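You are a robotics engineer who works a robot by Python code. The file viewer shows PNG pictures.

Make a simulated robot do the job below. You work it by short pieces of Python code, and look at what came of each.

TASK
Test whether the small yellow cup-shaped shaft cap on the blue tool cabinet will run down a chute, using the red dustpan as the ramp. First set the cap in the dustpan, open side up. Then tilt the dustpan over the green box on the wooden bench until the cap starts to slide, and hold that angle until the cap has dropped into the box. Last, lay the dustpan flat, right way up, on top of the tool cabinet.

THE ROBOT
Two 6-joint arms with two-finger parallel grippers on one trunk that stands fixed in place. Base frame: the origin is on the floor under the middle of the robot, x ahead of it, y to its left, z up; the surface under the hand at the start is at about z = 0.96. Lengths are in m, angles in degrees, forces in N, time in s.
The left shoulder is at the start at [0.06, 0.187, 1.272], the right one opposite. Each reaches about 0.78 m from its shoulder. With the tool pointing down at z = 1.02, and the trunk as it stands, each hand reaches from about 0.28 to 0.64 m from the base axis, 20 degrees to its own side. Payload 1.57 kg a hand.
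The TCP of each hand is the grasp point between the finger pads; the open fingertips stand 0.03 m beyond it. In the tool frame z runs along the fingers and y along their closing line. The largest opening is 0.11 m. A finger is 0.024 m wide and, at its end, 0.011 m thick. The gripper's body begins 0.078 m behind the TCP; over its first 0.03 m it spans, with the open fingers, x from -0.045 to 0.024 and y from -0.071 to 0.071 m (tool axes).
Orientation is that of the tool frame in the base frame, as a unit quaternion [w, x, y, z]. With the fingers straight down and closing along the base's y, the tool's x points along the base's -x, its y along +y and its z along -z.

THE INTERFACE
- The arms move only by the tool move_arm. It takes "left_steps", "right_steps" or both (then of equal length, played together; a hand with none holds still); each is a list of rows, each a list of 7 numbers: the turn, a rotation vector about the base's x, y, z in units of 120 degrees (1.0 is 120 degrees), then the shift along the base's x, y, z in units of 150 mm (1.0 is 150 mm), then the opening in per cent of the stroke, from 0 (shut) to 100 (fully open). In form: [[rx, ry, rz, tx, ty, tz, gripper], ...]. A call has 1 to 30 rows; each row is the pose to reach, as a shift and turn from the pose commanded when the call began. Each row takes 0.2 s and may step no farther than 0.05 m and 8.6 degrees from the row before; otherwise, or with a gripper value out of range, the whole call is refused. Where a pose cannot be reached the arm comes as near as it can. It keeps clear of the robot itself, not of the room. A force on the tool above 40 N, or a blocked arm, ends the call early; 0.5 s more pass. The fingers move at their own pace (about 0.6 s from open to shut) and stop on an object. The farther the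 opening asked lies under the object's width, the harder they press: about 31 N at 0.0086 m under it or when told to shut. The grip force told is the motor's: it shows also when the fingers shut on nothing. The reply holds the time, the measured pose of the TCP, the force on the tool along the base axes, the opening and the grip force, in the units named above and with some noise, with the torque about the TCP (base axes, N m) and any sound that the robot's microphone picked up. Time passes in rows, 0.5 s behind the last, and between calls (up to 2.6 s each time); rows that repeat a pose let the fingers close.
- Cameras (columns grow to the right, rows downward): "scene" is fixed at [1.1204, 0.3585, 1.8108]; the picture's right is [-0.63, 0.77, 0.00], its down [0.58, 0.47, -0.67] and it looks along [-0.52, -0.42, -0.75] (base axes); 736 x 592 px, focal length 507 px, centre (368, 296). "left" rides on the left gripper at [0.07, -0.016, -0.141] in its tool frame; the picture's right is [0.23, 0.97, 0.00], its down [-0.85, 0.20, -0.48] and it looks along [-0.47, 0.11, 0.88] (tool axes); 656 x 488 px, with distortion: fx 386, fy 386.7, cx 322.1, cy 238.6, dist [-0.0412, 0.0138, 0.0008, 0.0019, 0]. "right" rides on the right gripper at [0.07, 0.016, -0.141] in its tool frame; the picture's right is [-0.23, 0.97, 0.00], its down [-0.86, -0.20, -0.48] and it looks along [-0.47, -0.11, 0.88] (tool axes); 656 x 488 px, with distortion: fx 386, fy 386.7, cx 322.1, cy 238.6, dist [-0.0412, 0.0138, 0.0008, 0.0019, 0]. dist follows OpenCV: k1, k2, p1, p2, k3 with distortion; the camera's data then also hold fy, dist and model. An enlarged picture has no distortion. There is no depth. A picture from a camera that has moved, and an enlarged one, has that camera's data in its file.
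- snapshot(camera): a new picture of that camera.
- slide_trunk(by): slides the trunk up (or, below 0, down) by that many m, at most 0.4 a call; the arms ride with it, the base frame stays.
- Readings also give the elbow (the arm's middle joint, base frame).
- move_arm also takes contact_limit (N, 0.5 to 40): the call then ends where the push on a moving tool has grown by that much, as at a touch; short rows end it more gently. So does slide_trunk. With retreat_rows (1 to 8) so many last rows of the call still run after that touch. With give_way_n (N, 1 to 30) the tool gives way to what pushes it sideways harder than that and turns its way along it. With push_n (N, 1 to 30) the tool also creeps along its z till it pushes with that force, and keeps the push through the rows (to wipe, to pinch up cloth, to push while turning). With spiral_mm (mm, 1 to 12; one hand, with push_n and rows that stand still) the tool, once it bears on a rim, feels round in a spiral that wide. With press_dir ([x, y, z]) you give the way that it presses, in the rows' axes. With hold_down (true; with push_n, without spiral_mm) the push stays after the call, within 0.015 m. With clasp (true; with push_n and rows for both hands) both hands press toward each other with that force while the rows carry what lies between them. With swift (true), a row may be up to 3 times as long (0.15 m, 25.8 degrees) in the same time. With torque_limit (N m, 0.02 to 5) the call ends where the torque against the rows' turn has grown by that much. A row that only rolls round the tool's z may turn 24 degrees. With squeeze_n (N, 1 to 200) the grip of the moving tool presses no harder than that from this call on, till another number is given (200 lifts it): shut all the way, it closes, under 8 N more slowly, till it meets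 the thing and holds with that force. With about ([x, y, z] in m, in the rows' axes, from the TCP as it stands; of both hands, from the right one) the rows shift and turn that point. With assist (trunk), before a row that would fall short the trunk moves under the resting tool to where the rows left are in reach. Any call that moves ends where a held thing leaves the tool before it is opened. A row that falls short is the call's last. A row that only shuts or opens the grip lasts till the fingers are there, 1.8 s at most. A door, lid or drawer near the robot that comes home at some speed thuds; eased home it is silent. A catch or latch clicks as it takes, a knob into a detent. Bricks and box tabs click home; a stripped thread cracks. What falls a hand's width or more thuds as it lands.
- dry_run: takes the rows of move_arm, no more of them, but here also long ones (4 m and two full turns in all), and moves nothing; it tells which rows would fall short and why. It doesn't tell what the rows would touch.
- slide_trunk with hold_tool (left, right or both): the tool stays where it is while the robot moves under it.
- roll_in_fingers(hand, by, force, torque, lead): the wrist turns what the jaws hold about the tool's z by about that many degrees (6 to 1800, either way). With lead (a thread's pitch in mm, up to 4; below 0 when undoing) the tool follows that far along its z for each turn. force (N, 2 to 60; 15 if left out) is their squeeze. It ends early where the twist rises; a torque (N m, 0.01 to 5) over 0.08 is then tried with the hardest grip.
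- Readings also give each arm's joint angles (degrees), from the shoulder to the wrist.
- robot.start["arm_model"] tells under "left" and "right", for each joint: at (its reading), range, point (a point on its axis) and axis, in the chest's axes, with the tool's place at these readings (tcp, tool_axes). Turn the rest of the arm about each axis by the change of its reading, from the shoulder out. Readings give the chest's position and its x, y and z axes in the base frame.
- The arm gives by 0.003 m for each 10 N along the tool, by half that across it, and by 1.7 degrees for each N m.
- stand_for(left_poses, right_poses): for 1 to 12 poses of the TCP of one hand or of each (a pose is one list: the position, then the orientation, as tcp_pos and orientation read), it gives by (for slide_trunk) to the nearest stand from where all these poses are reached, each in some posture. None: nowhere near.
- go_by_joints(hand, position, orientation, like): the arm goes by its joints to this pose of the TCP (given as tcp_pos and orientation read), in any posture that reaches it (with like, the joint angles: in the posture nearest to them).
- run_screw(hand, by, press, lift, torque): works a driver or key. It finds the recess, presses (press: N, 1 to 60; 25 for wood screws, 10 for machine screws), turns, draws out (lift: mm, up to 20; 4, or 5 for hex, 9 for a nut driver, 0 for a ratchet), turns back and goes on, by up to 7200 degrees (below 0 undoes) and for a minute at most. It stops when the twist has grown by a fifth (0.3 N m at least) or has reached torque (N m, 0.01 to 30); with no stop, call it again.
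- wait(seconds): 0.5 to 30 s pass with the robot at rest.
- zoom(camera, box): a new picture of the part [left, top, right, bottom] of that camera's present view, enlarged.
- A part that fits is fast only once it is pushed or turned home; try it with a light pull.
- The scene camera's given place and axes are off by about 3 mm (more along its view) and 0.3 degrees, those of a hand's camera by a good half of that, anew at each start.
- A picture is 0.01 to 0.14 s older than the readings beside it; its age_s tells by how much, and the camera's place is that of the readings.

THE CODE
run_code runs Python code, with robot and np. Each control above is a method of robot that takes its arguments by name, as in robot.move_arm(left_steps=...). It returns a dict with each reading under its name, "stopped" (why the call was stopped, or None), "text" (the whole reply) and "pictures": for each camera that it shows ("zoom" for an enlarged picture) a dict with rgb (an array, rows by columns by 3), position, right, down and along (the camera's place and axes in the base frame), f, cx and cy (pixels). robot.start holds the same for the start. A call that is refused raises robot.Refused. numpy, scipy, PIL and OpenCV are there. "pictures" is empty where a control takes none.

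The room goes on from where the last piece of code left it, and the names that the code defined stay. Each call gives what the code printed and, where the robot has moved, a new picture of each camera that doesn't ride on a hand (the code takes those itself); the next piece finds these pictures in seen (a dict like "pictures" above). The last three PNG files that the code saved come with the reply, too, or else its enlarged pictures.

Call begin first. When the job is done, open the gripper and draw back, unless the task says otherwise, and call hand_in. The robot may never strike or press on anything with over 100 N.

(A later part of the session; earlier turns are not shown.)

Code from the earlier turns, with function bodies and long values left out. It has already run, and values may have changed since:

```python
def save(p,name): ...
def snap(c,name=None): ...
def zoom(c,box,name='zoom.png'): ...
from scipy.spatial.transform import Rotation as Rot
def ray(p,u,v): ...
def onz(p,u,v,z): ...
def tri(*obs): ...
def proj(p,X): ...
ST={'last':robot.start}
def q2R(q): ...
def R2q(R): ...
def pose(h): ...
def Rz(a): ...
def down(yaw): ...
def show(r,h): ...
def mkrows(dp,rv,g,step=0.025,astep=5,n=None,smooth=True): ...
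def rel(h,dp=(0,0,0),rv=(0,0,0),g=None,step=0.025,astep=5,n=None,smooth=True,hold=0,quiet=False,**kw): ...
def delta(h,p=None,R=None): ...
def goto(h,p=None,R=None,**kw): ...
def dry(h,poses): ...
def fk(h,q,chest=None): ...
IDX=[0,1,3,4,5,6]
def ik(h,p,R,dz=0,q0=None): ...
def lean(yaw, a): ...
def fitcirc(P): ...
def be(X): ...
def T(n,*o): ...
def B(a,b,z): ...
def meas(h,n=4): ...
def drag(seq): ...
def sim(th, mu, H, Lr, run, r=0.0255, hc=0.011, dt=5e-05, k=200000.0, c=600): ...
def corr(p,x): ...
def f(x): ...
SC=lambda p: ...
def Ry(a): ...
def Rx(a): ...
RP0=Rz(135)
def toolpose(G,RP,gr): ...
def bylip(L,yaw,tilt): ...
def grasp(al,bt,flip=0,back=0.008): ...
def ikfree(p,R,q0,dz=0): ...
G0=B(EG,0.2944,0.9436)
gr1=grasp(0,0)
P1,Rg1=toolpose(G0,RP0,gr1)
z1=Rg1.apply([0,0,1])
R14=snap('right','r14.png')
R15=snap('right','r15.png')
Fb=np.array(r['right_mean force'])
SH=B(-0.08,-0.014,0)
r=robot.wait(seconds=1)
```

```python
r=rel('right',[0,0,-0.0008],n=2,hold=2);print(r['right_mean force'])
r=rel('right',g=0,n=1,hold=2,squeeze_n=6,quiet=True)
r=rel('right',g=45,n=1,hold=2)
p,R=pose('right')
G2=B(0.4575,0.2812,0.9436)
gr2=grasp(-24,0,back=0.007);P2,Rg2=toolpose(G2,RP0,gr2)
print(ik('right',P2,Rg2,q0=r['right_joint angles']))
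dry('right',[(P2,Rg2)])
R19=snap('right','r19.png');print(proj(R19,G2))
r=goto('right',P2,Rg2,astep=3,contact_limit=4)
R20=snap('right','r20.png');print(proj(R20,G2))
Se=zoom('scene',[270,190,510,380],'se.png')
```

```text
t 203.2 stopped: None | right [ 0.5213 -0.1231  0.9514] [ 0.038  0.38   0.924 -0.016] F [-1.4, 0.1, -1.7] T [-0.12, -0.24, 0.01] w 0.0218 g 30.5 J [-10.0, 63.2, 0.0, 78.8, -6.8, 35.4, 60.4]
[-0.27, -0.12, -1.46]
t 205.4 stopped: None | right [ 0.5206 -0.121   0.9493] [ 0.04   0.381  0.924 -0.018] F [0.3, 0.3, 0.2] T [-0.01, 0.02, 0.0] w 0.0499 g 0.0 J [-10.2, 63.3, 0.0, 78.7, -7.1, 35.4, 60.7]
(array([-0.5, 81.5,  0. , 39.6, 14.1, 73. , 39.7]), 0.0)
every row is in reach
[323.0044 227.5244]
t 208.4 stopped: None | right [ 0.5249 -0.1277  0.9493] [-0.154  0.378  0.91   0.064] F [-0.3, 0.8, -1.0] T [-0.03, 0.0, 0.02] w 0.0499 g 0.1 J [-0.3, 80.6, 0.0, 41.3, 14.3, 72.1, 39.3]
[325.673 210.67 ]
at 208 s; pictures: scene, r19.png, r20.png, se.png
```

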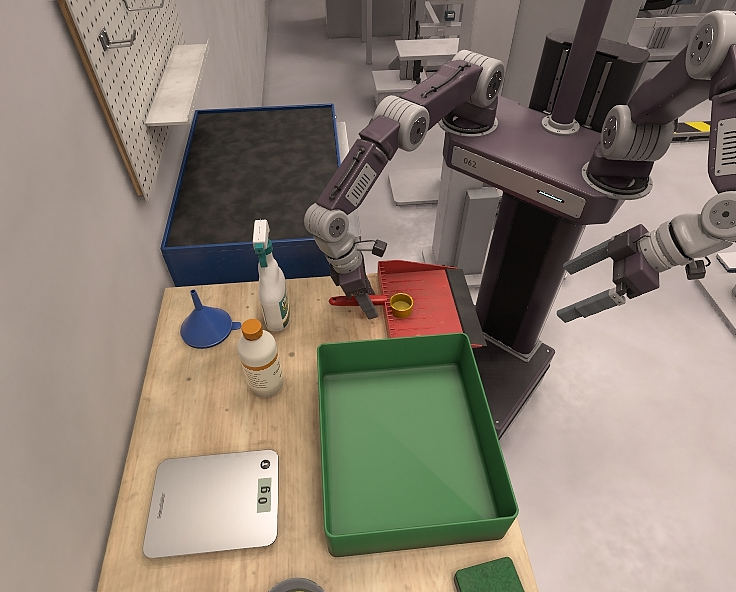

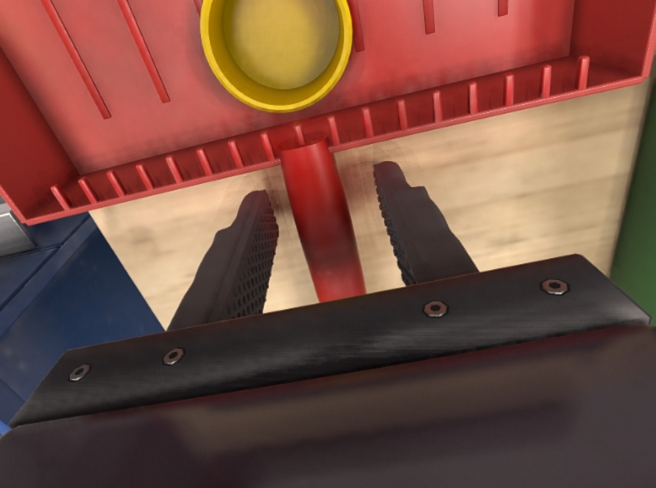

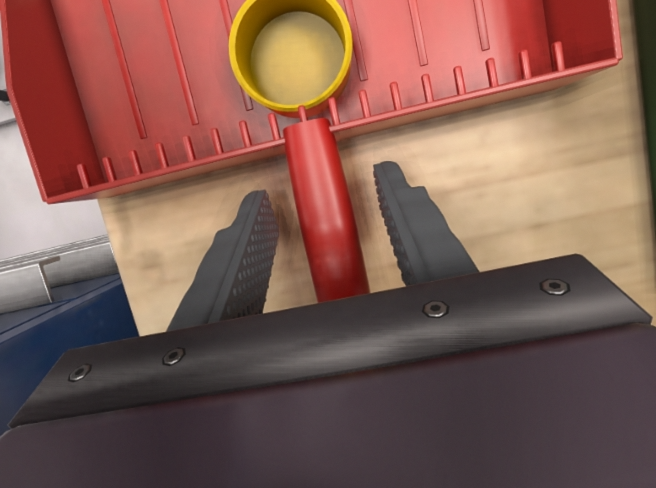

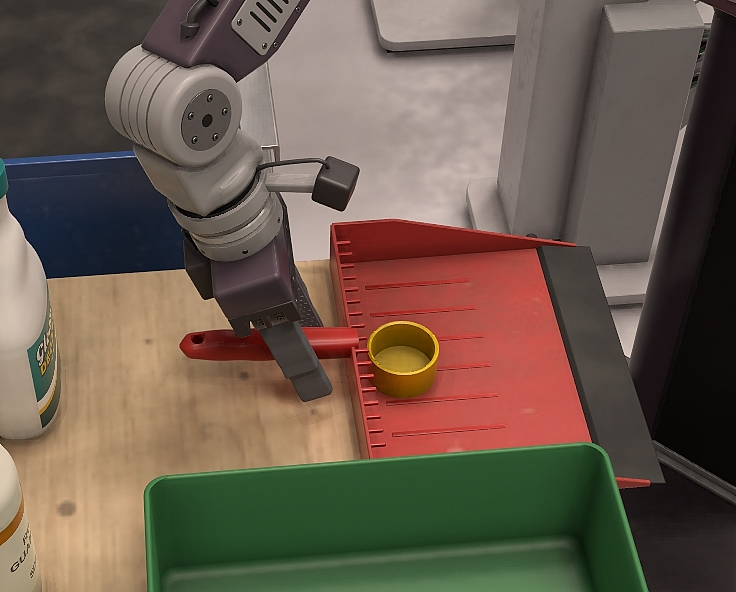

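```python
r=rel('right',g=0,n=1,hold=4,squeeze_n=10)
r=rel('right',g=0,n=1,hold=4,squeeze_n=200)
R21=snap('right','r21.png')
Ps=[];Qs=[]
for i in range(4):
    r=robot.wait(seconds=0.5);ST['last']=r;Ps.append(r['right_tcp_pos']);Qs.append(pose('right')[1].as_quat())
Pm=np.mean(Ps,0);Rm=Rot.from_quat(Qs).mean()
GRP=(RP0.inv().apply(Pm-G2),RP0.inv()*Rm);print(GRP[0],(GRP[1]*gr2[1].inv()).as_rotvec(degrees=True))
LIP=np.array([0.4575-0.209,0,0.899-0.9436])
def panpose():
    p,R=pose('right');RP=R*GRP[1].inv();G=p-RP.apply(GRP[0]);return G,RP
def pshow():
    G,RP=panpose();print('pan G',be(G),'lip',be(G+RP.apply(LIP)),'yaw,tilt,roll',RP.as_euler('ZYX',degrees=True))
r=rel('right',[0,0,0.012],n=5);pshow()
R22=snap('right','r22.png')
YAW=38;LT=B(0.42,0.565,1.028)
Ga=B(0.45,0.28,1.08);Gb,RPb=bylip(LT,YAW,0);print(be(Gb))
q=r['right_joint angles']
for s in np.linspace(0,1,6):
    q,e=ik('right',*toolpose(Ga+(Gb-Ga)*s,Rz(135+(YAW-135)*s),GRP),q0=q);print(round(s,1),q,e)
for t in (5,10,15,20,25,30):
    q,e=ik('right',*toolpose(*bylip(LT,YAW,t),GRP),q0=q);print(t,q,e)
```

```text
t 211.6 stopped: None | right [ 0.5249 -0.1273  0.9497] [-0.154  0.378  0.911  0.064] F [0.0, 0.1, -0.2] T [-0.08, -0.01, 0.01] w 0.0219 g 9.4 J [-0.3, 80.8, 0.0, 41.0, 14.3, 72.4, 39.3]
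t 213.1 stopped: None | right [ 0.525  -0.1274  0.9497] [-0.154  0.378  0.91   0.065] F [1.3, 0.3, 0.2] T [0.03, -0.09, -0.02] w 0.0221 g 29.8 J [-0.2, 80.7, 0.0, 41.1, 14.3, 72.4, 39.3]
[-0.0038  0.0001  0.0061] [-0.1079 -0.255  -0.1325]
t 216.4 stopped: None | right [ 0.5238 -0.1271  0.9619] [-0.151  0.378  0.911  0.062] F [-0.4, 0.4, -2.4] T [-0.21, -0.21, 0.03] w 0.0221 g 30.4 J [-0.5, 77.9, 0.0, 43.9, 14.0, 72.0, 39.6]
pan G [0.4565 0.2805 0.9558] lip [0.2083 0.2801 0.9092] yaw,tilt,roll [135.0747   0.4604   0.177 ]
[0.3897 0.3183 1.0726]
0.0 [-0.8 62.4  0.  48.6 13.9 82.9 42.5] 0.0
0.2 [-0.6 55.1  0.  64.2 18.7 70.1 57.2] 0.0
0.4 [-1.4 48.7  0.  77.7 23.1 57.3 72.1] 0.0
0.6 [-3.6 43.4  0.  89.2 26.7 44.8 88.3] 0.0
0.8 [ -7.5  39.3   0.   98.   27.5  33.  108.2] 0.0
1.0 [-12.8  36.8   0.  103.6  20.5  23.4 137.3] 0.0
5 [-14.4  37.    0.   95.1   9.8  35.1 149.1] 0.0
10 [-15.9  38.9   0.   84.7   4.6  47.9 155.1] 0.0
15 [-17.3  42.8   0.   71.7   1.6  61.5 158.6] 0.0
20 [-18.6  49.6   0.   54.   -0.3  77.1 160.7] 0.0
25 [-19.8  67.2   0.   14.3  -1.9 103.5 161.5] 2.0
30 [-21.   65.7   0.   14.3  -3.5 103.9 162.2] 24.2
at 216 s; pictures: scene, r21.png, r22.png
```

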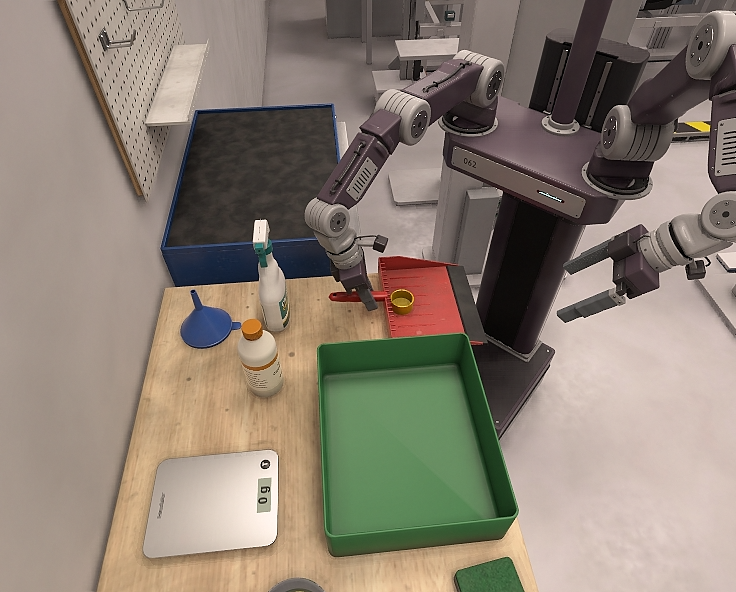

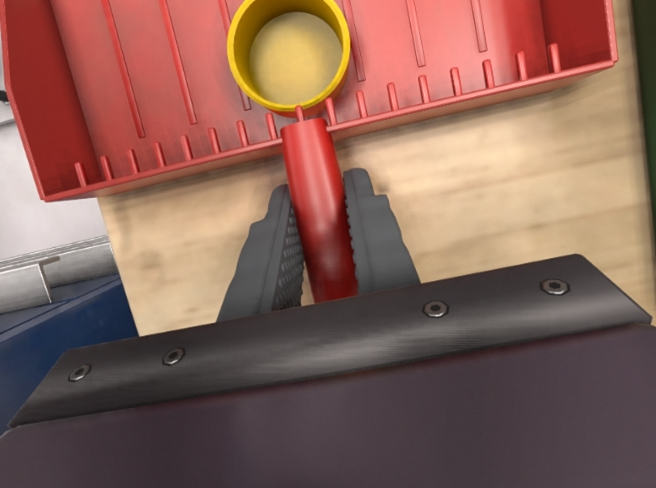

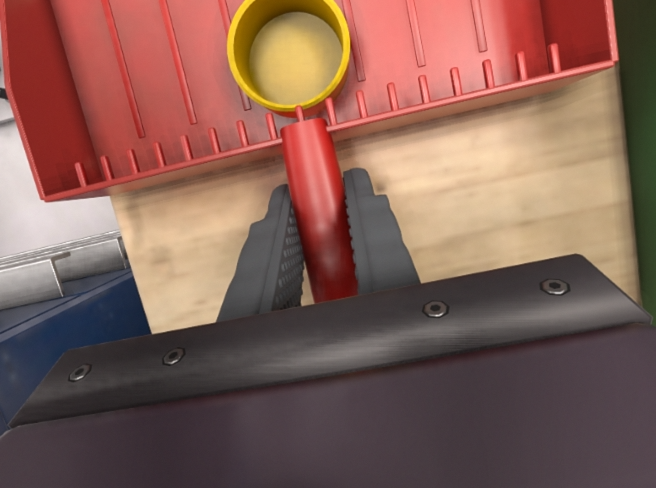

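```python
for dz in (0,0.04,0.08):
  for YAW,LT in ((38,B(0.42,0.565,1.025)),(35,B(0.41,0.57,1.025))):
    q=ST['last']['right_joint angles'];Gb,RPb=bylip(LT,YAW,0);out=[]
    for s in np.linspace(0,1,6): q,e=ik('right',*toolpose(Ga+(Gb-Ga)*s,Rz(135+(YAW-135)*s),GRP),dz,q0=q)
    print(dz,YAW,'level',q[IDX],e)
    for t in (10,15,22,25):
        q,e=ik('right',*toolpose(*bylip(LT,YAW,t),GRP),dz,q0=q)
        if t>20: print('    ',t,q[IDX],e)
r=goto('right',*toolpose(Ga,Rz(135),GRP),step=0.015);pshow()
R23=snap('right','r23.png');L4=snap('left','l4.png')
```

```text
0 38 level [-12.8  37.2 103.6  20.9  22.9 136.8] 0.0
     22 [-19.1  53.9  44.6  -1.   84.1 161.3] 0.0
     25 [-19.8  67.5  14.3  -1.9 103.3 161.5] 1.5
0 35 level [-17.   36.2 105.8  16.8  20.5 147.3] 0.0
     22 [-21.5  52.9  46.5  -0.7  83.2 166.7] 0.0
     25 [-22.   67.5  14.3  -1.4 103.8 166.9] 0.4
0.04 38 level [-12.8  43.  104.1  27.9  17.3 129.4] 0.0
     22 [-19.1  55.1  51.3  -1.   76.2 161.4] 0.0
     25 [-19.8  63.1  32.7  -1.9  89.7 162. ] 0.0
0.04 35 level [-17.   42.1 106.2  23.7  14.5 140. ] 0.0
     22 [-21.5  54.2  52.9  -0.7  75.5 166.8] 0.0
     25 [-22.   61.9  35.2  -1.4  88.6 167.2] 0.0
0.08 38 level [-12.8  49.3 103.2  39.2  12.7 117.7] 0.0
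     22 [-19.1  57.7  55.2  -1.   69.7 161.6] 0.0
     25 [-19.8  63.9  40.   -1.9  81.5 162.3] 0.0
0.08 35 level [-17.   48.5 105.4  36.8   9.7 126.6] 0.0
     22 [-21.5  56.9  56.7  -0.8  69.  166.9] 0.0
     25 [-22.1  63.   41.9  -1.4  80.7 167.4] 0.0
t 219.4 stopped: None | right [ 0.5188 -0.1234  1.0878] [-0.155  0.378  0.911  0.064] F [-1.0, -0.6, -3.3] T [-0.21, -0.26, 0.03] w 0.0221 g 30.5 J [-0.7, 61.5, 0.0, 50.1, 13.9, 82.3, 42.2]
pan G [0.4503 0.2796 1.0817] lip [0.2017 0.2792 1.0373] yaw,tilt,roll [135.0684  -0.0436   0.1402]
at 219 s; pictures: scene, r23.png, l4.png
```

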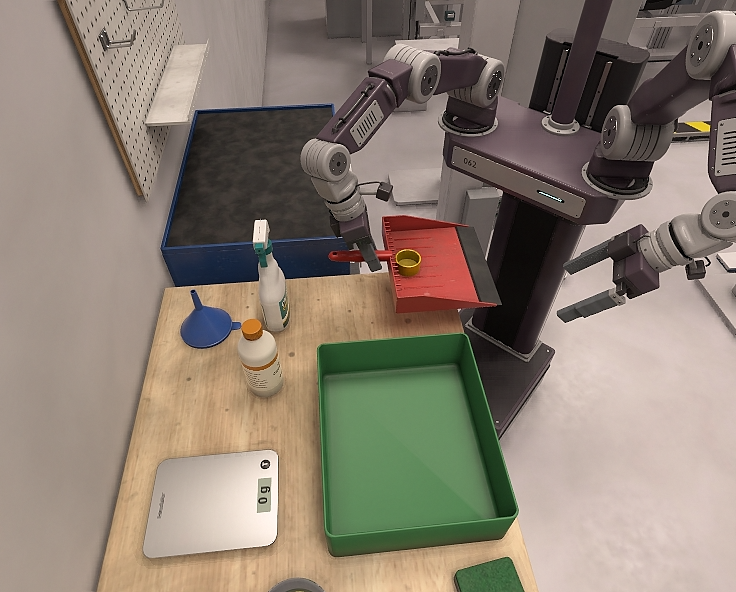

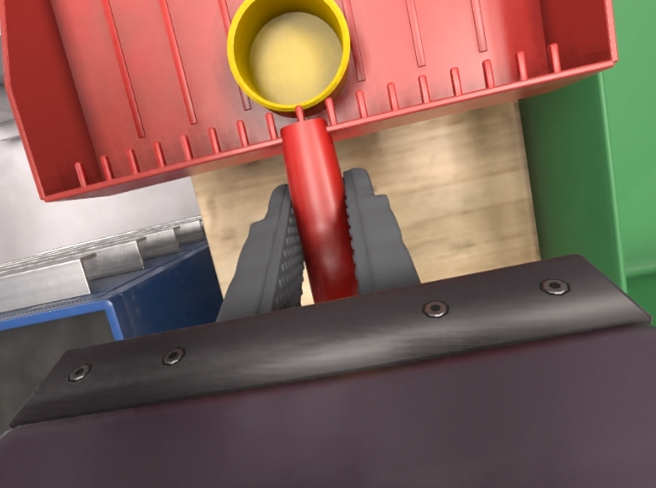

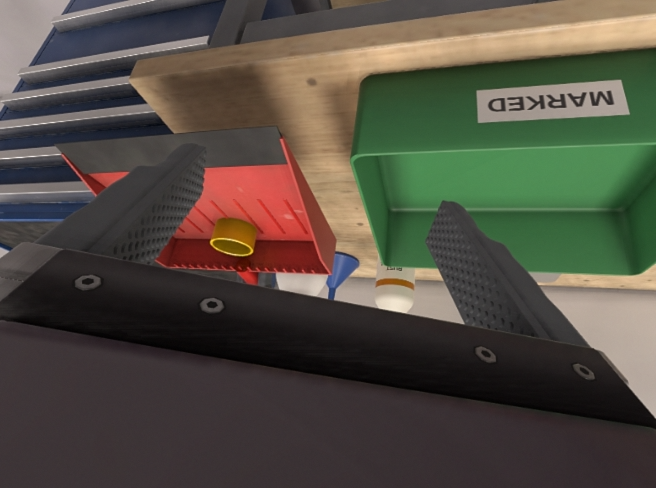

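```python
r=robot.slide_trunk(by=0.04);ST['last']=r;show(r,'right');print(r['chest position'])
print(ik('left',np.array([0.44,0.32,1.24]),lean(-62,47),0.04,q0=r['left_joint angles']))
r=goto('left',[0.44,0.32,1.24],lean(-62,47),step=0.03)
YAW=38;LT=B(0.42,0.568,1.025)
Gb,RPb=bylip(LT+[0,0,0.012],YAW,0);Ga2=B(0.45,0.28,1.10)
for s in (0.5,1.0):
    r=goto('right',*toolpose(Ga2+(Gb-Ga2)*s,Rz(135+(YAW-135)*s),GRP),step=0.015,astep=3.2);pshow()
R24=snap('right','r24.png');L5=snap('left','l5.png')
```

```text
t 220.5 stopped: None | right [ 0.5184 -0.1231  1.1263] [-0.159  0.378  0.909  0.067] F [1.1, -0.1, -1.5] T [-0.2, -0.16, 0.0] w 0.0221 g 30.7 J [-0.6, 61.7, 0.0, 49.1, 14.2, 83.3, 42.2]
[0.0028, -0.0002, 1.3088]
(array([  44.3,   34.9,    0. ,   91. ,   46.2,   76.4, -126.9]), 0.0)
t 221.6 stopped: None | left [0.4382 0.3222 1.2411] [ 0.339  0.471  0.788 -0.206] F [0.3, 0.2, -0.3] T [-0.02, 0.0, 0.01] w 0.1103 g 0.0 J [44.7, 34.2, 0.0, 91.4, 45.9, 76.7, -126.7]
t 226.5 stopped: None | right [ 0.5077 -0.0866  1.0974] [-0.111  0.72   0.674  0.122] F [0.8, -1.0, -1.9] T [-0.33, 0.03, 0.0] w 0.0221 g 30.4 J [-2.6, 47.7, 0.0, 85.7, 26.2, 47.2, 78.2]
pan G [0.4178 0.3007 1.0913] lip [0.254  0.4872 1.0455] yaw,tilt,roll [86.3073  0.2687 -0.1563]
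t 231.8 stopped: None | right [ 0.4996 -0.0532  1.0872] [-0.052  0.933  0.32   0.155] F [-0.8, 0.4, -2.1] T [-0.17, 0.25, 0.0] w 0.0221 g 30.6 J [-12.7, 40.9, 0.0, 103.6, 23.8, 19.7, 133.6]
pan G [0.3914 0.3194 1.0811] lip [0.4218 0.5657 1.0346] yaw,tilt,roll [37.9731  0.4329 -0.0157]
at 232 s; pictures: scene, r24.png, l5.png
```

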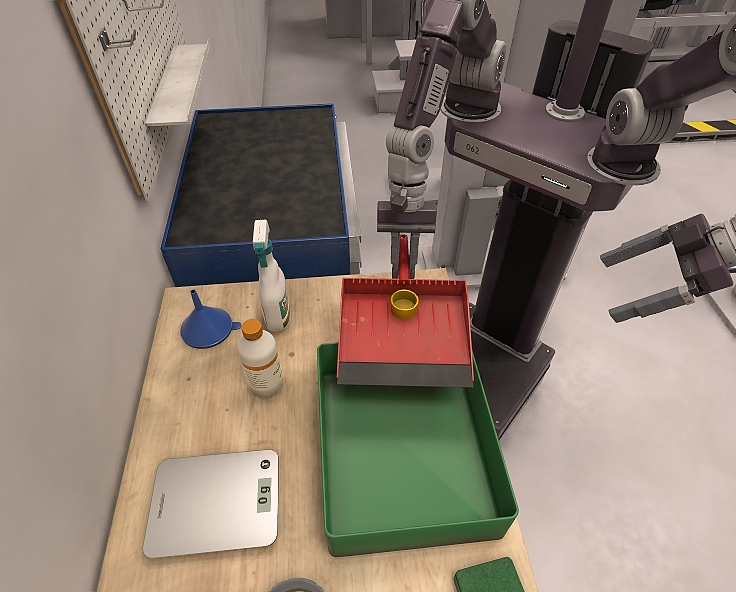

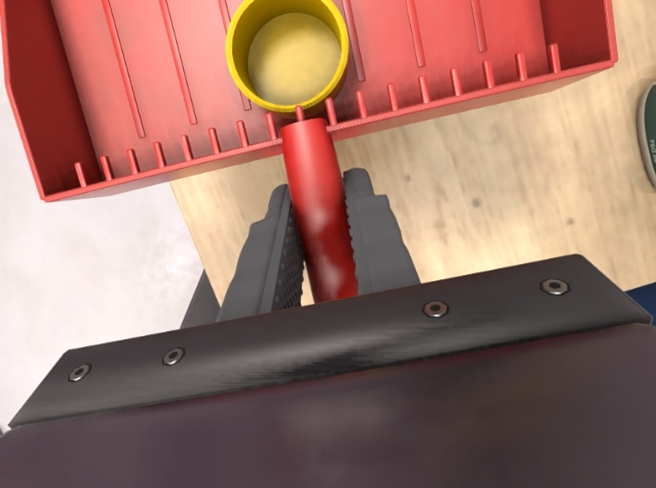

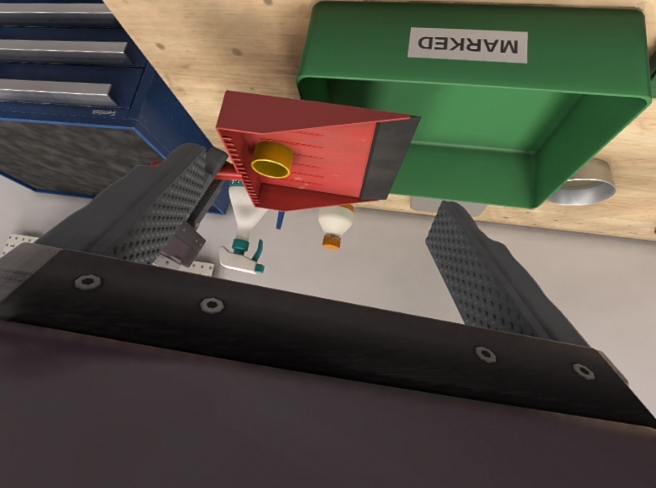

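```python
def cappos(p):
    im=np.asarray(p['rgb']).astype(float);g=(im[...,1]-im[...,2])/(im[...,0]+10)
    m=np.clip((g-0.15)/0.25,0,1)
    vs=[]
    for u in list(range(255,290))+list(range(308,322)):
        col=m[:135,u];k=np.where(col>0.9)[0]
        if len(k)==0: return None
        k=k.max();vs.append(k+col[k+1:k+6].sum())
    return float(np.mean(vs))
print([cappos(p) for p in (R21,R22,R23,R24)])
Gt,RPt=bylip(LT,YAW,0)
def tiltrows(t_list,pivot):
    # rows that turn by the listed extra angles about a level axis through pivot
    p,R=pose('right');ax=Rz(YAW).apply([0,1,0]);rows=[]
    for t in t_list:
        Q=Rot.from_rotvec(ax*np.radians(t));dp=Q.apply(p-pivot)+pivot-p
        rows.append([*map(float,ax*t/120),*map(float,dp/0.15),0])
    return rows
def play(rows):
    r=robot.move_arm(right_steps=rows);ST['last']=r;return r
r=goto('right',*toolpose(Gt,RPt,GRP),step=0.006);pshow()
for t0 in (8,12):
    G,RP=panpose();cur=RP.as_euler('ZYX',degrees=True)[1];n=10 if t0==8 else 6
    s=np.arange(1,n+1)/n;s=s*s*(3-2*s)
    r=play(tiltrows((t0-cur)*s,G+RP.apply(LIP)));show(r,'right');pshow()
    c0=robot.snapshot(camera='right');print(c0.get('clock'),cappos(c0['pictures']['right']))
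R25=snap('right','r25.png');L6=snap('left','l6.png');print(cappos(R25))
```

```text
[107.28699594013474, 107.29140192412962, 107.8005165522493, 109.67395870956805]
t 232.7 stopped: None | right [ 0.5019 -0.0509  1.0752] [-0.054  0.932  0.32   0.158] F [0.3, 0.3, -3.7] T [-0.2, 0.24, 0.01] w 0.0221 g 29.9 J [-13.0, 42.7, 0.0, 103.7, 27.0, 17.7, 130.5]
pan G [0.3914 0.3227 1.0691] lip [0.4215 0.5693 1.0244] yaw,tilt,roll [38.0278  0.0206  0.081 ]
t 235.0 stopped: None | right [ 0.5088 -0.0434  1.1116] [-0.032  0.941  0.322  0.099] F [0.4, 0.8, -2.6] T [-0.15, 0.21, 0.01] w 0.0221 g 30.6 J [-15.2, 42.0, 0.0, 91.4, 7.8, 35.6, 151.4]
pan G [0.3909 0.3321 1.1051] lip [0.4209 0.571  1.0292] yaw,tilt,roll [37.8675  7.3128 -0.0794]
None 108.38666184230355
t 236.5 stopped: None | right [ 0.515  -0.0406  1.131 ] [-0.018  0.944  0.324  0.057] F [0.9, 0.3, -2.6] T [-0.19, 0.21, 0.0] w 0.0221 g 30.0 J [-16.7, 44.2, 0.0, 80.9, 3.2, 48.4, 156.8]
pan G [0.3932 0.3378 1.1242] lip [0.4218 0.5692 1.0273] yaw,tilt,roll [37.9751 12.4024 -0.0364]
None 105.47610384022774
105.44404192372119
at 237 s; pictures: scene, r25.png, l6.png
```

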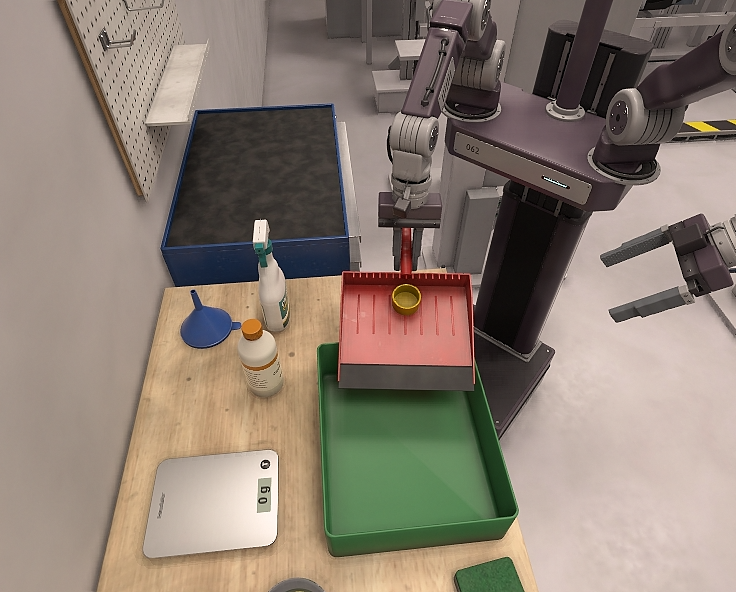

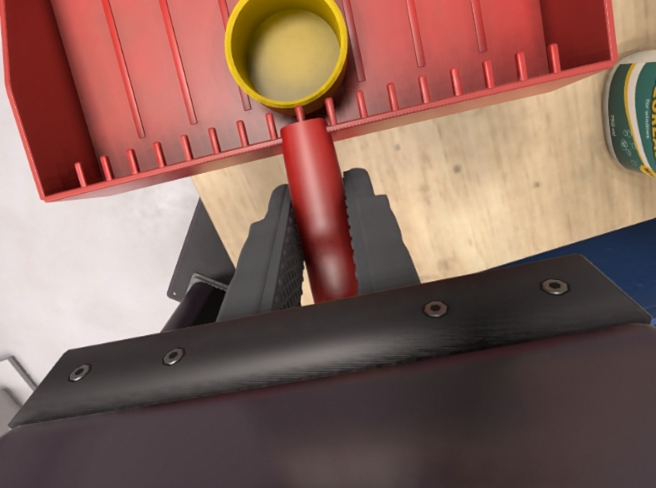

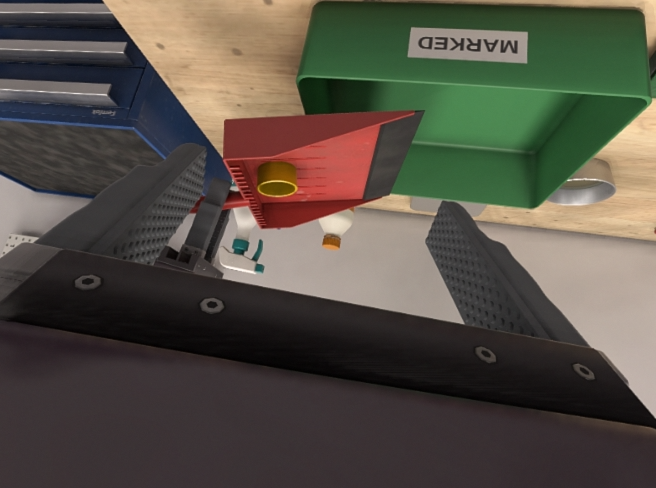

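```python
def look():
    p=robot.snapshot(camera='right')['pictures']['right'];return cappos(p)
CAPL=np.array([0.073,0,-0.030])
def cappt():
    G,RP=panpose();return G+RP.apply(CAPL)
def tiltnow(): return panpose()[1].as_euler('ZYX',degrees=True)[1]
print(look())
r=robot.wait(seconds=1);ST['last']=r;c=look();print(r['clock'],tiltnow(),c)
for i in range(2):
    r=play(tiltrows([0.25,0.65,0.9],cappt()));c1=look();c2=look();print(r['clock'],round(tiltnow(),2),c1,c2)
    if c2 is None or c-c2>4: break
    c=c2
```

```text
105.46031543428215
237.5 12.367415723626431 105.5104370630527
238.2 12.98 105.21734005370398 105.18540924055071
239.2 14.22 104.55995345829277 104.53221244396757
at 239 s; pictures: scene
```

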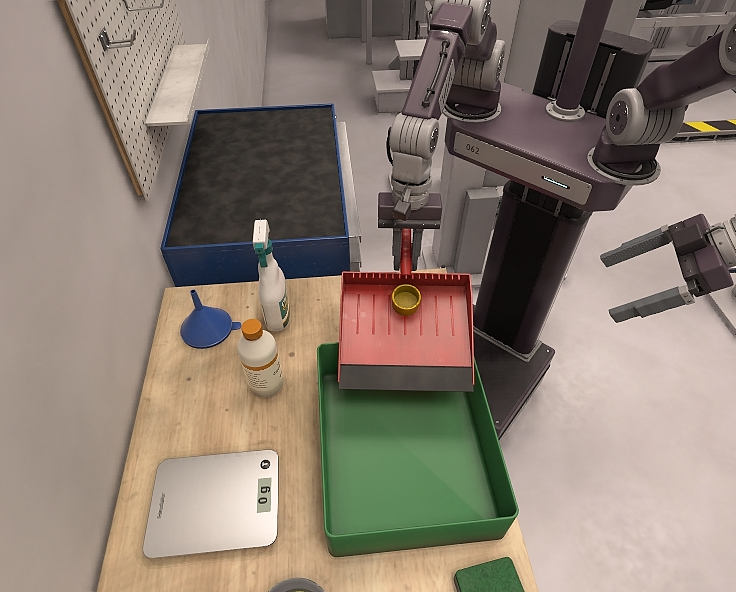

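```python
c=look();hist=[]
for i in range(8):
    b=tiltnow()
    r=play(tiltrows([0.8,1.6,1.6,0.9,0.55],cappt()));c1=look();c2=look()
    print(r['clock'],'peak',round(b+1.6,1),'now',round(tiltnow(),2),c1,c2,None if c2 is None else round(c-c2,2))
    if c1 is None or c2 is None or c1-c2>1.5:
        print('cap is running');r=play(tiltrows([2.5,4.5],cappt()));print(tiltnow());r=robot.wait(seconds=2);ST['last']=r;print(r['text']);break
    if c-c2>5: break
    c=c2
R26=snap('right','r26.png');L7=snap('left','l7.png');pshow()
```

```text
240.5 peak 15.8 now 14.9 102.29253363687991 102.26548024984865 2.29
241.7 peak 16.5 now 15.41 52.527962369474636 52.581707169831915 49.68
pan G [0.392  0.34   1.1267] lip [0.4199 0.566  1.0177] yaw,tilt,roll [37.9544 15.4123  0.035 ]
at 242 s; pictures: scene, r26.png, l7.png
```

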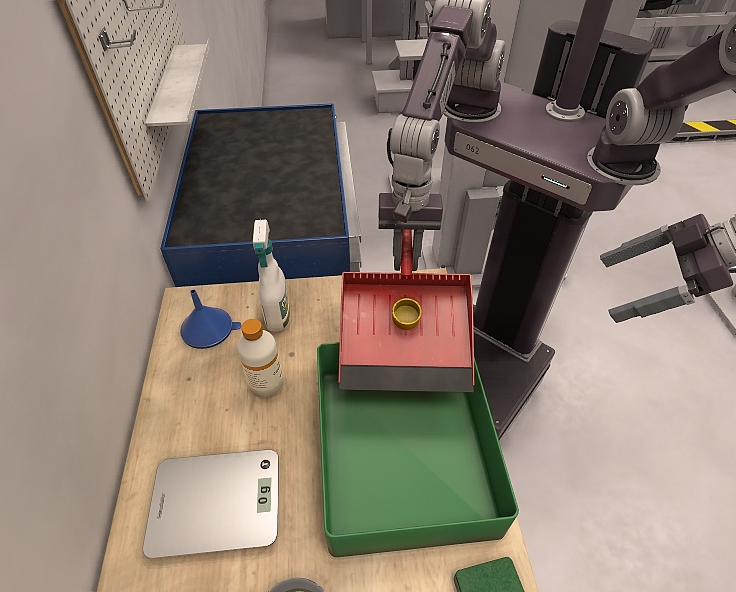

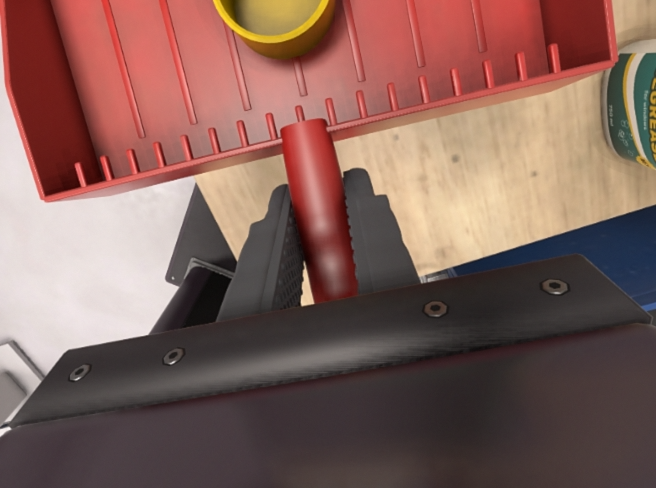

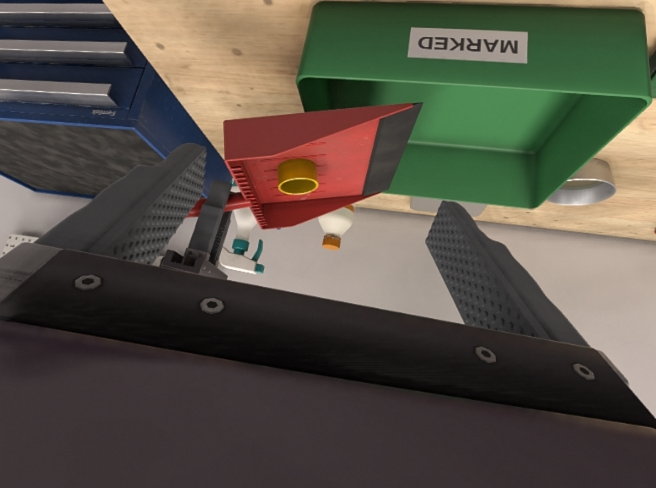

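```python
R27=snap('right','r27.png');print(cappos(R26),cappos(R27))
def inpan(p,u,v,zl):
    G,RP=panpose();o,d=ray(p,u,v);o=RP.inv().apply(o-G);d=RP.inv().apply(d);return o+d*(zl-o[2])/d[2]
print('rear foot of cap',inpan(R27,280,58,-0.0416),'crest x',LIP[0]-0.040)
print('cap top centre, scene',inpan(SC(seen['scene']),407,309,-0.011),'left',inpan(L7,298,184,-0.011))
print(pose('right'))
```

```text
52.55265819943636 52.60679756812823
rear foot of cap [ 0.0789  0.0064 -0.0416] crest x 0.20850000000000002
cap top centre, scene [ 0.1037  0.     -0.011 ] left [ 0.1037  0.0121 -0.011 ]
(array([ 0.5159, -0.038 ,  1.1336]), Rotation.from_matrix(array([[ 0.7878,  0.6135,  0.054 ],
                            [ 0.6123, -0.7897,  0.0397],
                            [ 0.067 ,  0.0018, -0.9978]])))
at 242 s; pictures: r27.png
```

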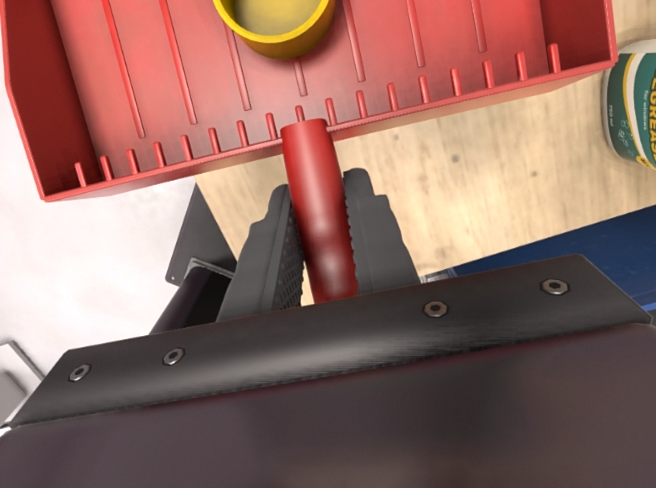

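```python
G,RP=panpose();b=tiltnow();d=20.5-b
r=play(tiltrows([0.55*d,d],G+RP.apply(LIP)));show(r,'right');pshow()
L8=snap('left','l8.png')
r=robot.wait(seconds=2.5);ST['last']=r;show(r,'right');pshow()
L9=snap('left','l9.png')
Sf=zoom('scene',[280,240,560,570],'sf.png')
```

```text
t 242.6 stopped: None | right [ 0.5236 -0.0315  1.1559] [ 0.004  0.946  0.325 -0.008] F [0.2, 0.4, -2.6] T [-0.19, 0.19, 0.0] w 0.0221 g 30.5 J [-18.7, 51.6, 0.0, 59.9, -0.4, 69.3, 161.0]
pan G [0.3927 0.3494 1.1489] lip [0.4192 0.5655 1.0209] yaw,tilt,roll [38.0131 20.2707  0.0121]
t 245.1 stopped: None | right [ 0.524  -0.0311  1.1559] [ 0.004  0.946  0.325 -0.008] F [-0.7, 0.0, -2.2] T [-0.19, 0.23, 0.0] w 0.0221 g 30.8 J [-18.8, 51.8, 0.0, 59.6, -0.4, 69.4, 161.0]
pan G [0.3927 0.35   1.1489] lip [0.4192 0.566  1.0209] yaw,tilt,roll [38.0131 20.2707  0.0121]
at 245 s; pictures: scene, l8.png, l9.png, sf.png
```

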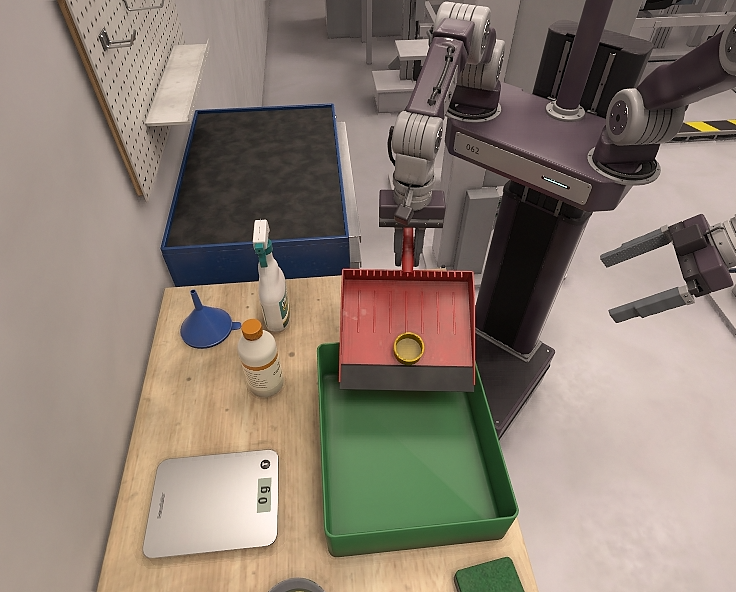

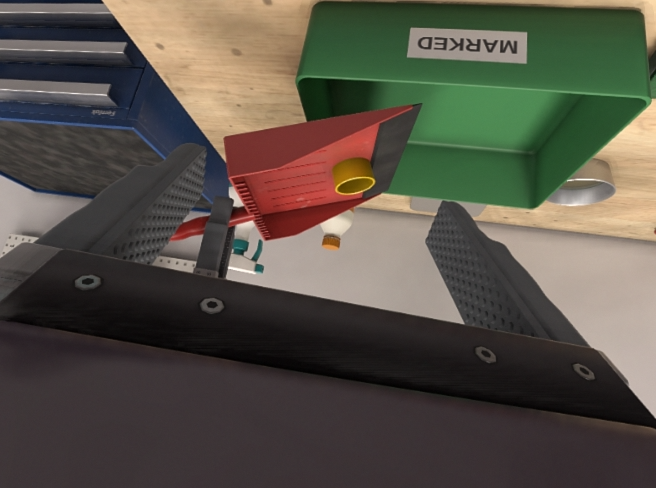

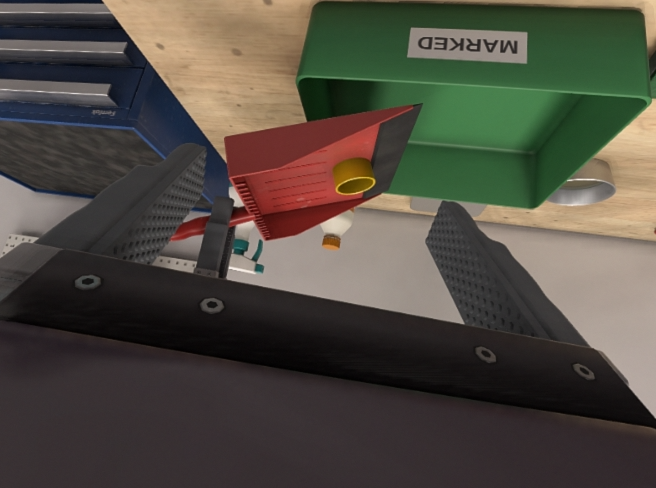

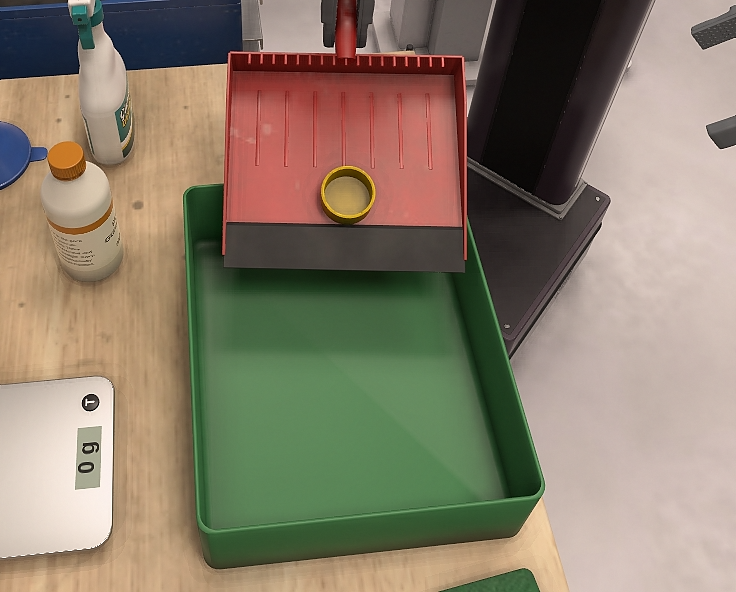

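```python
La=zoom('left',[315,140,415,214],'la.png')
Sa=zoom('scene',[378,322,438,372],'sa.png')
print({k:v for k,v in La.items() if k!='rgb'})
```

```text
{'position': array([0.3532, 0.4477, 1.285 ]), 'right': array([ 0.7839,  0.5978, -0.1682]), 'down': array([ 0.2902, -0.1133,  0.9502]), 'along': array([ 0.5489, -0.7937, -0.2623]), 'f': 2521.3, 'cx': 46.9, 'cy': 647.5, 'age_s': 0.036}
at 245 s; pictures: la.png, sa.png
```

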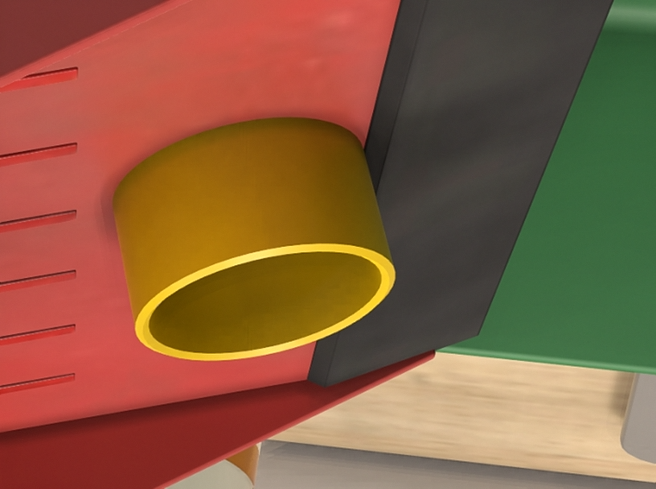

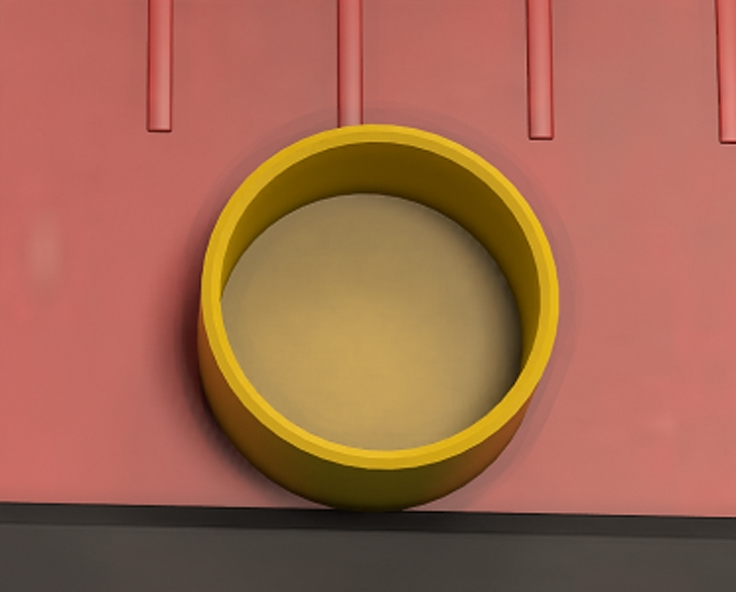

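```python
G,RP=panpose();b=tiltnow();n=20;s=np.arange(1,n+1)/n;s=s*s*(3-2*s)
rows=np.array(tiltrows(-b*s,G+RP.apply(LIP)));rows[:,5]+=s*0.016/0.15
r=play(rows.tolist());show(r,'right');pshow()
for s in (0.5,0.0):
    r=goto('right',*toolpose(Ga2+(Gb-Ga2)*s,Rz(135+(YAW-135)*s),GRP),step=0.015,astep=3.2);pshow()
print(ik('right',*toolpose(G2,RP0,GRP),0.04,q0=r['right_joint angles']))
L10=snap('left','l10.png')
```

```text
t 249.3 stopped: None | right [ 0.499  -0.0521  1.0854] [-0.052  0.932  0.321  0.157] F [0.5, -0.8, -2.6] T [-0.19, 0.26, -0.03] w 0.0221 g 29.8 J [-12.8, 40.9, 0.0, 104.2, 24.9, 19.0, 132.3]
pan G [0.3902 0.3198 1.0793] lip [0.4201 0.5663 1.0338] yaw,tilt,roll [38.1043  0.2077 -0.1136]
t 254.2 stopped: None | right [ 0.5098 -0.0894  1.0965] [-0.115  0.719  0.674  0.125] F [0.4, -0.6, -2.7] T [-0.31, -0.01, 0.02] w 0.0221 g 30.5 J [-2.1, 48.3, 0.0, 84.8, 26.7, 47.9, 77.5]
pan G [0.4212 0.3002 1.0904] lip [0.2567 0.4868 1.0471] yaw,tilt,roll [86.4023 -0.3016 -0.0724]
t 259.9 stopped: None | right [ 0.5192 -0.1203  1.1049] [-0.156  0.38   0.91   0.063] F [-0.1, -0.5, -2.4] T [-0.2, -0.24, 0.0] w 0.0221 g 30.7 J [-0.9, 63.0, 0.0, 51.1, 13.9, 79.9, 42.1]
pan G [0.4484 0.2821 1.0988] lip [0.1998 0.2825 1.0547] yaw,tilt,roll [134.8413  -0.1076   0.3306]
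(array([-0.3, 91.7,  0. , 26.8, 14.2, 75.7, 40.2]), 0.0)
at 260 s; pictures: scene, l10.png
```

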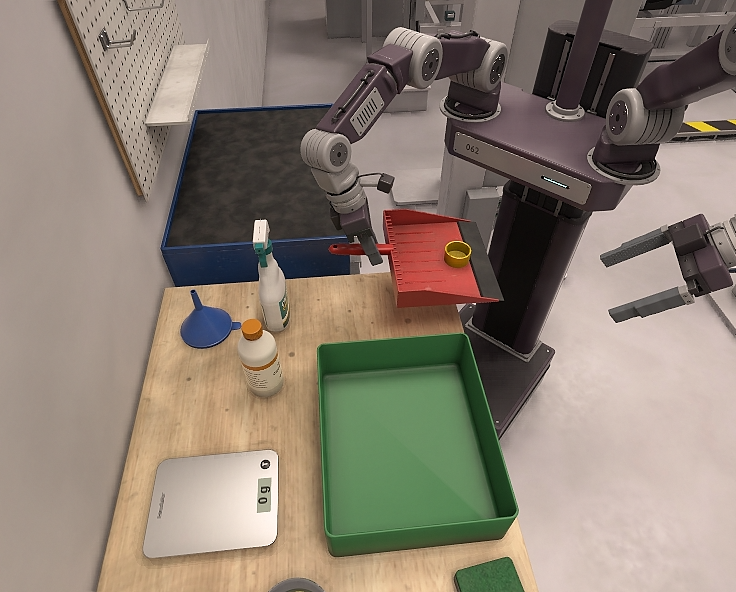

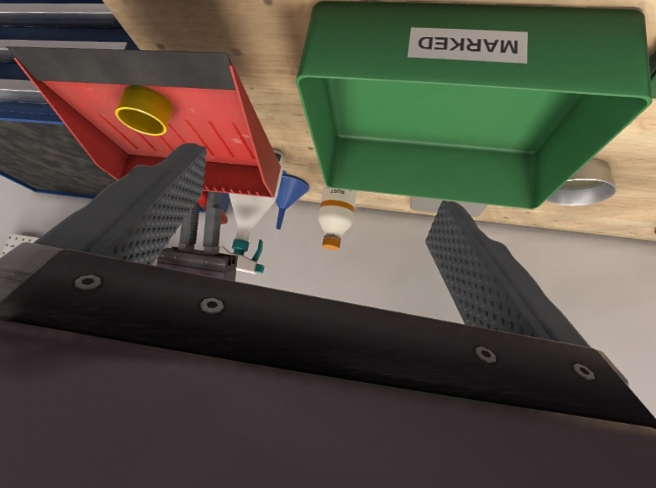

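```python
r=robot.slide_trunk(by=-0.04);ST['last']=r;pshow()
r=goto('right',*toolpose(G2+[0,0,0.012],RP0,GRP),step=0.015);pshow()
r=goto('right',*toolpose(G2+[0,0,0.006],RP0,GRP),n=3,quiet=True);pshow()
r=rel('right',[0,0,-0.011],n=18,smooth=False,contact_limit=3.5);pshow()
r=rel('right',[0,0,-0.0008],n=2,hold=2);print(r['right_mean force']);pshow()
```

```text
pan G [0.448  0.2815 1.0607] lip [0.1995 0.282  1.0161] yaw,tilt,roll [134.8341  -0.0033   0.2874]
t 263.6 stopped: None | right [ 0.5249 -0.1284  0.9603] [-0.153  0.374  0.912  0.065] F [0.5, 0.4, -1.2] T [-0.23, -0.23, 0.04] w 0.0221 g 30.8 J [-0.2, 79.2, 0.0, 42.4, 14.3, 72.6, 38.8]
pan G [0.4581 0.2804 0.9542] lip [0.2097 0.2783 0.9091] yaw,tilt,roll [135.4966   0.1117  -0.1281]
pan G [0.4566 0.2807 0.9515] lip [0.2081 0.2817 0.907 ] yaw,tilt,roll [134.7738  -0.0288  -0.0688]
t 267.8 stopped: stopped in row 14 (right hand): the force on the tool changed by as much as was asked; the commanded pose now lies on the row's line, as far along as the tool got | right [ 0.5243 -0.1259  0.9499] [-0.159  0.378  0.909  0.067] F [-0.1, 0.2, -0.7] T [-0.12, 0.06, -0.03] w 0.0221 g 30.6 J [0.0, 81.2, 0.0, 40.4, 14.7, 72.9, 39.1]
pan G [0.4559 0.2818 0.9438] lip [0.2069 0.2819 0.902 ] yaw,tilt,roll [134.9585  -0.6265   0.0143]
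t 268.6 stopped: None | right [ 0.5236 -0.1279  0.9498] [-0.159  0.378  0.91   0.067] F [-0.9, -0.3, -1.1] T [-0.03, 0.06, 0.07] w 0.0221 g 30.4 J [0.0, 81.7, 0.0, 39.4, 14.6, 73.5, 39.1]
[-0.33, -0.14, -1.12]
pan G [0.4568 0.2799 0.9437] lip [0.2078 0.2798 0.9018] yaw,tilt,roll [135.0019  -0.6081   0.0068]
at 269 s; pictures: scene
```

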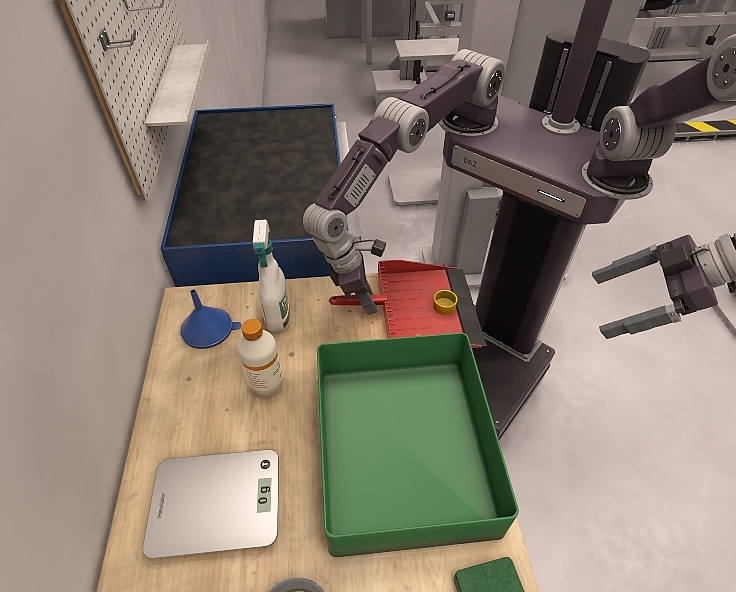

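```python
r=rel('right',g=0,n=1,hold=2,squeeze_n=6,quiet=True)
r=rel('right',g=45,n=1,hold=2)
r=goto('right',B(0.44,0.281,1.02),lean(-45,-8),step=0.015,astep=3)
Rq=lean(-45,10)
dry('right',[(B(0.275,0.281,1.02),Rq),(B(0.275,0.281,0.947),Rq),(B(0.26,0.281,0.95),lean(-45,14))])
r=goto('right',B(0.272,0.281,1.0),Rq,g=72,step=0.025)
R28=snap('right','r28.png')
u,v=proj(R28,B(0.275,0.281,0.92))
R28z=zoom('right',[int(u-120),int(v-90),int(u+120),int(v+90)],'r28z.png')
```

```text
t 270.9 stopped: None | right [ 0.5258 -0.1266  0.9498] [-0.156  0.382  0.909  0.065] F [-1.1, -0.1, 0.8] T [-0.02, 0.04, -0.02] w 0.0501 g 0.0 J [-0.3, 81.4, 0.0, 40.0, 14.3, 72.8, 39.8]
t 272.9 stopped: None | right [ 0.5088 -0.1126  1.021 ] [-0.061  0.379  0.923  0.027] F [0.9, -0.5, 0.2] T [0.0, 0.0, 0.02] w 0.0501 g 0.1 J [-6.1, 57.2, 0.0, 73.2, 7.5, 54.4, 46.2]
every row is in reach
t 275.6 stopped: None | right [0.3898 0.0072 0.9991] [ 0.08   0.382  0.92  -0.032] F [0.0, 0.1, -0.4] T [-0.02, 0.0, -0.03] w 0.0789 g 0.0 J [-36.6, 45.9, 0.0, 107.1, -21.9, 26.9, 101.3]
at 276 s; pictures: scene, r28.png, r28z.png
```

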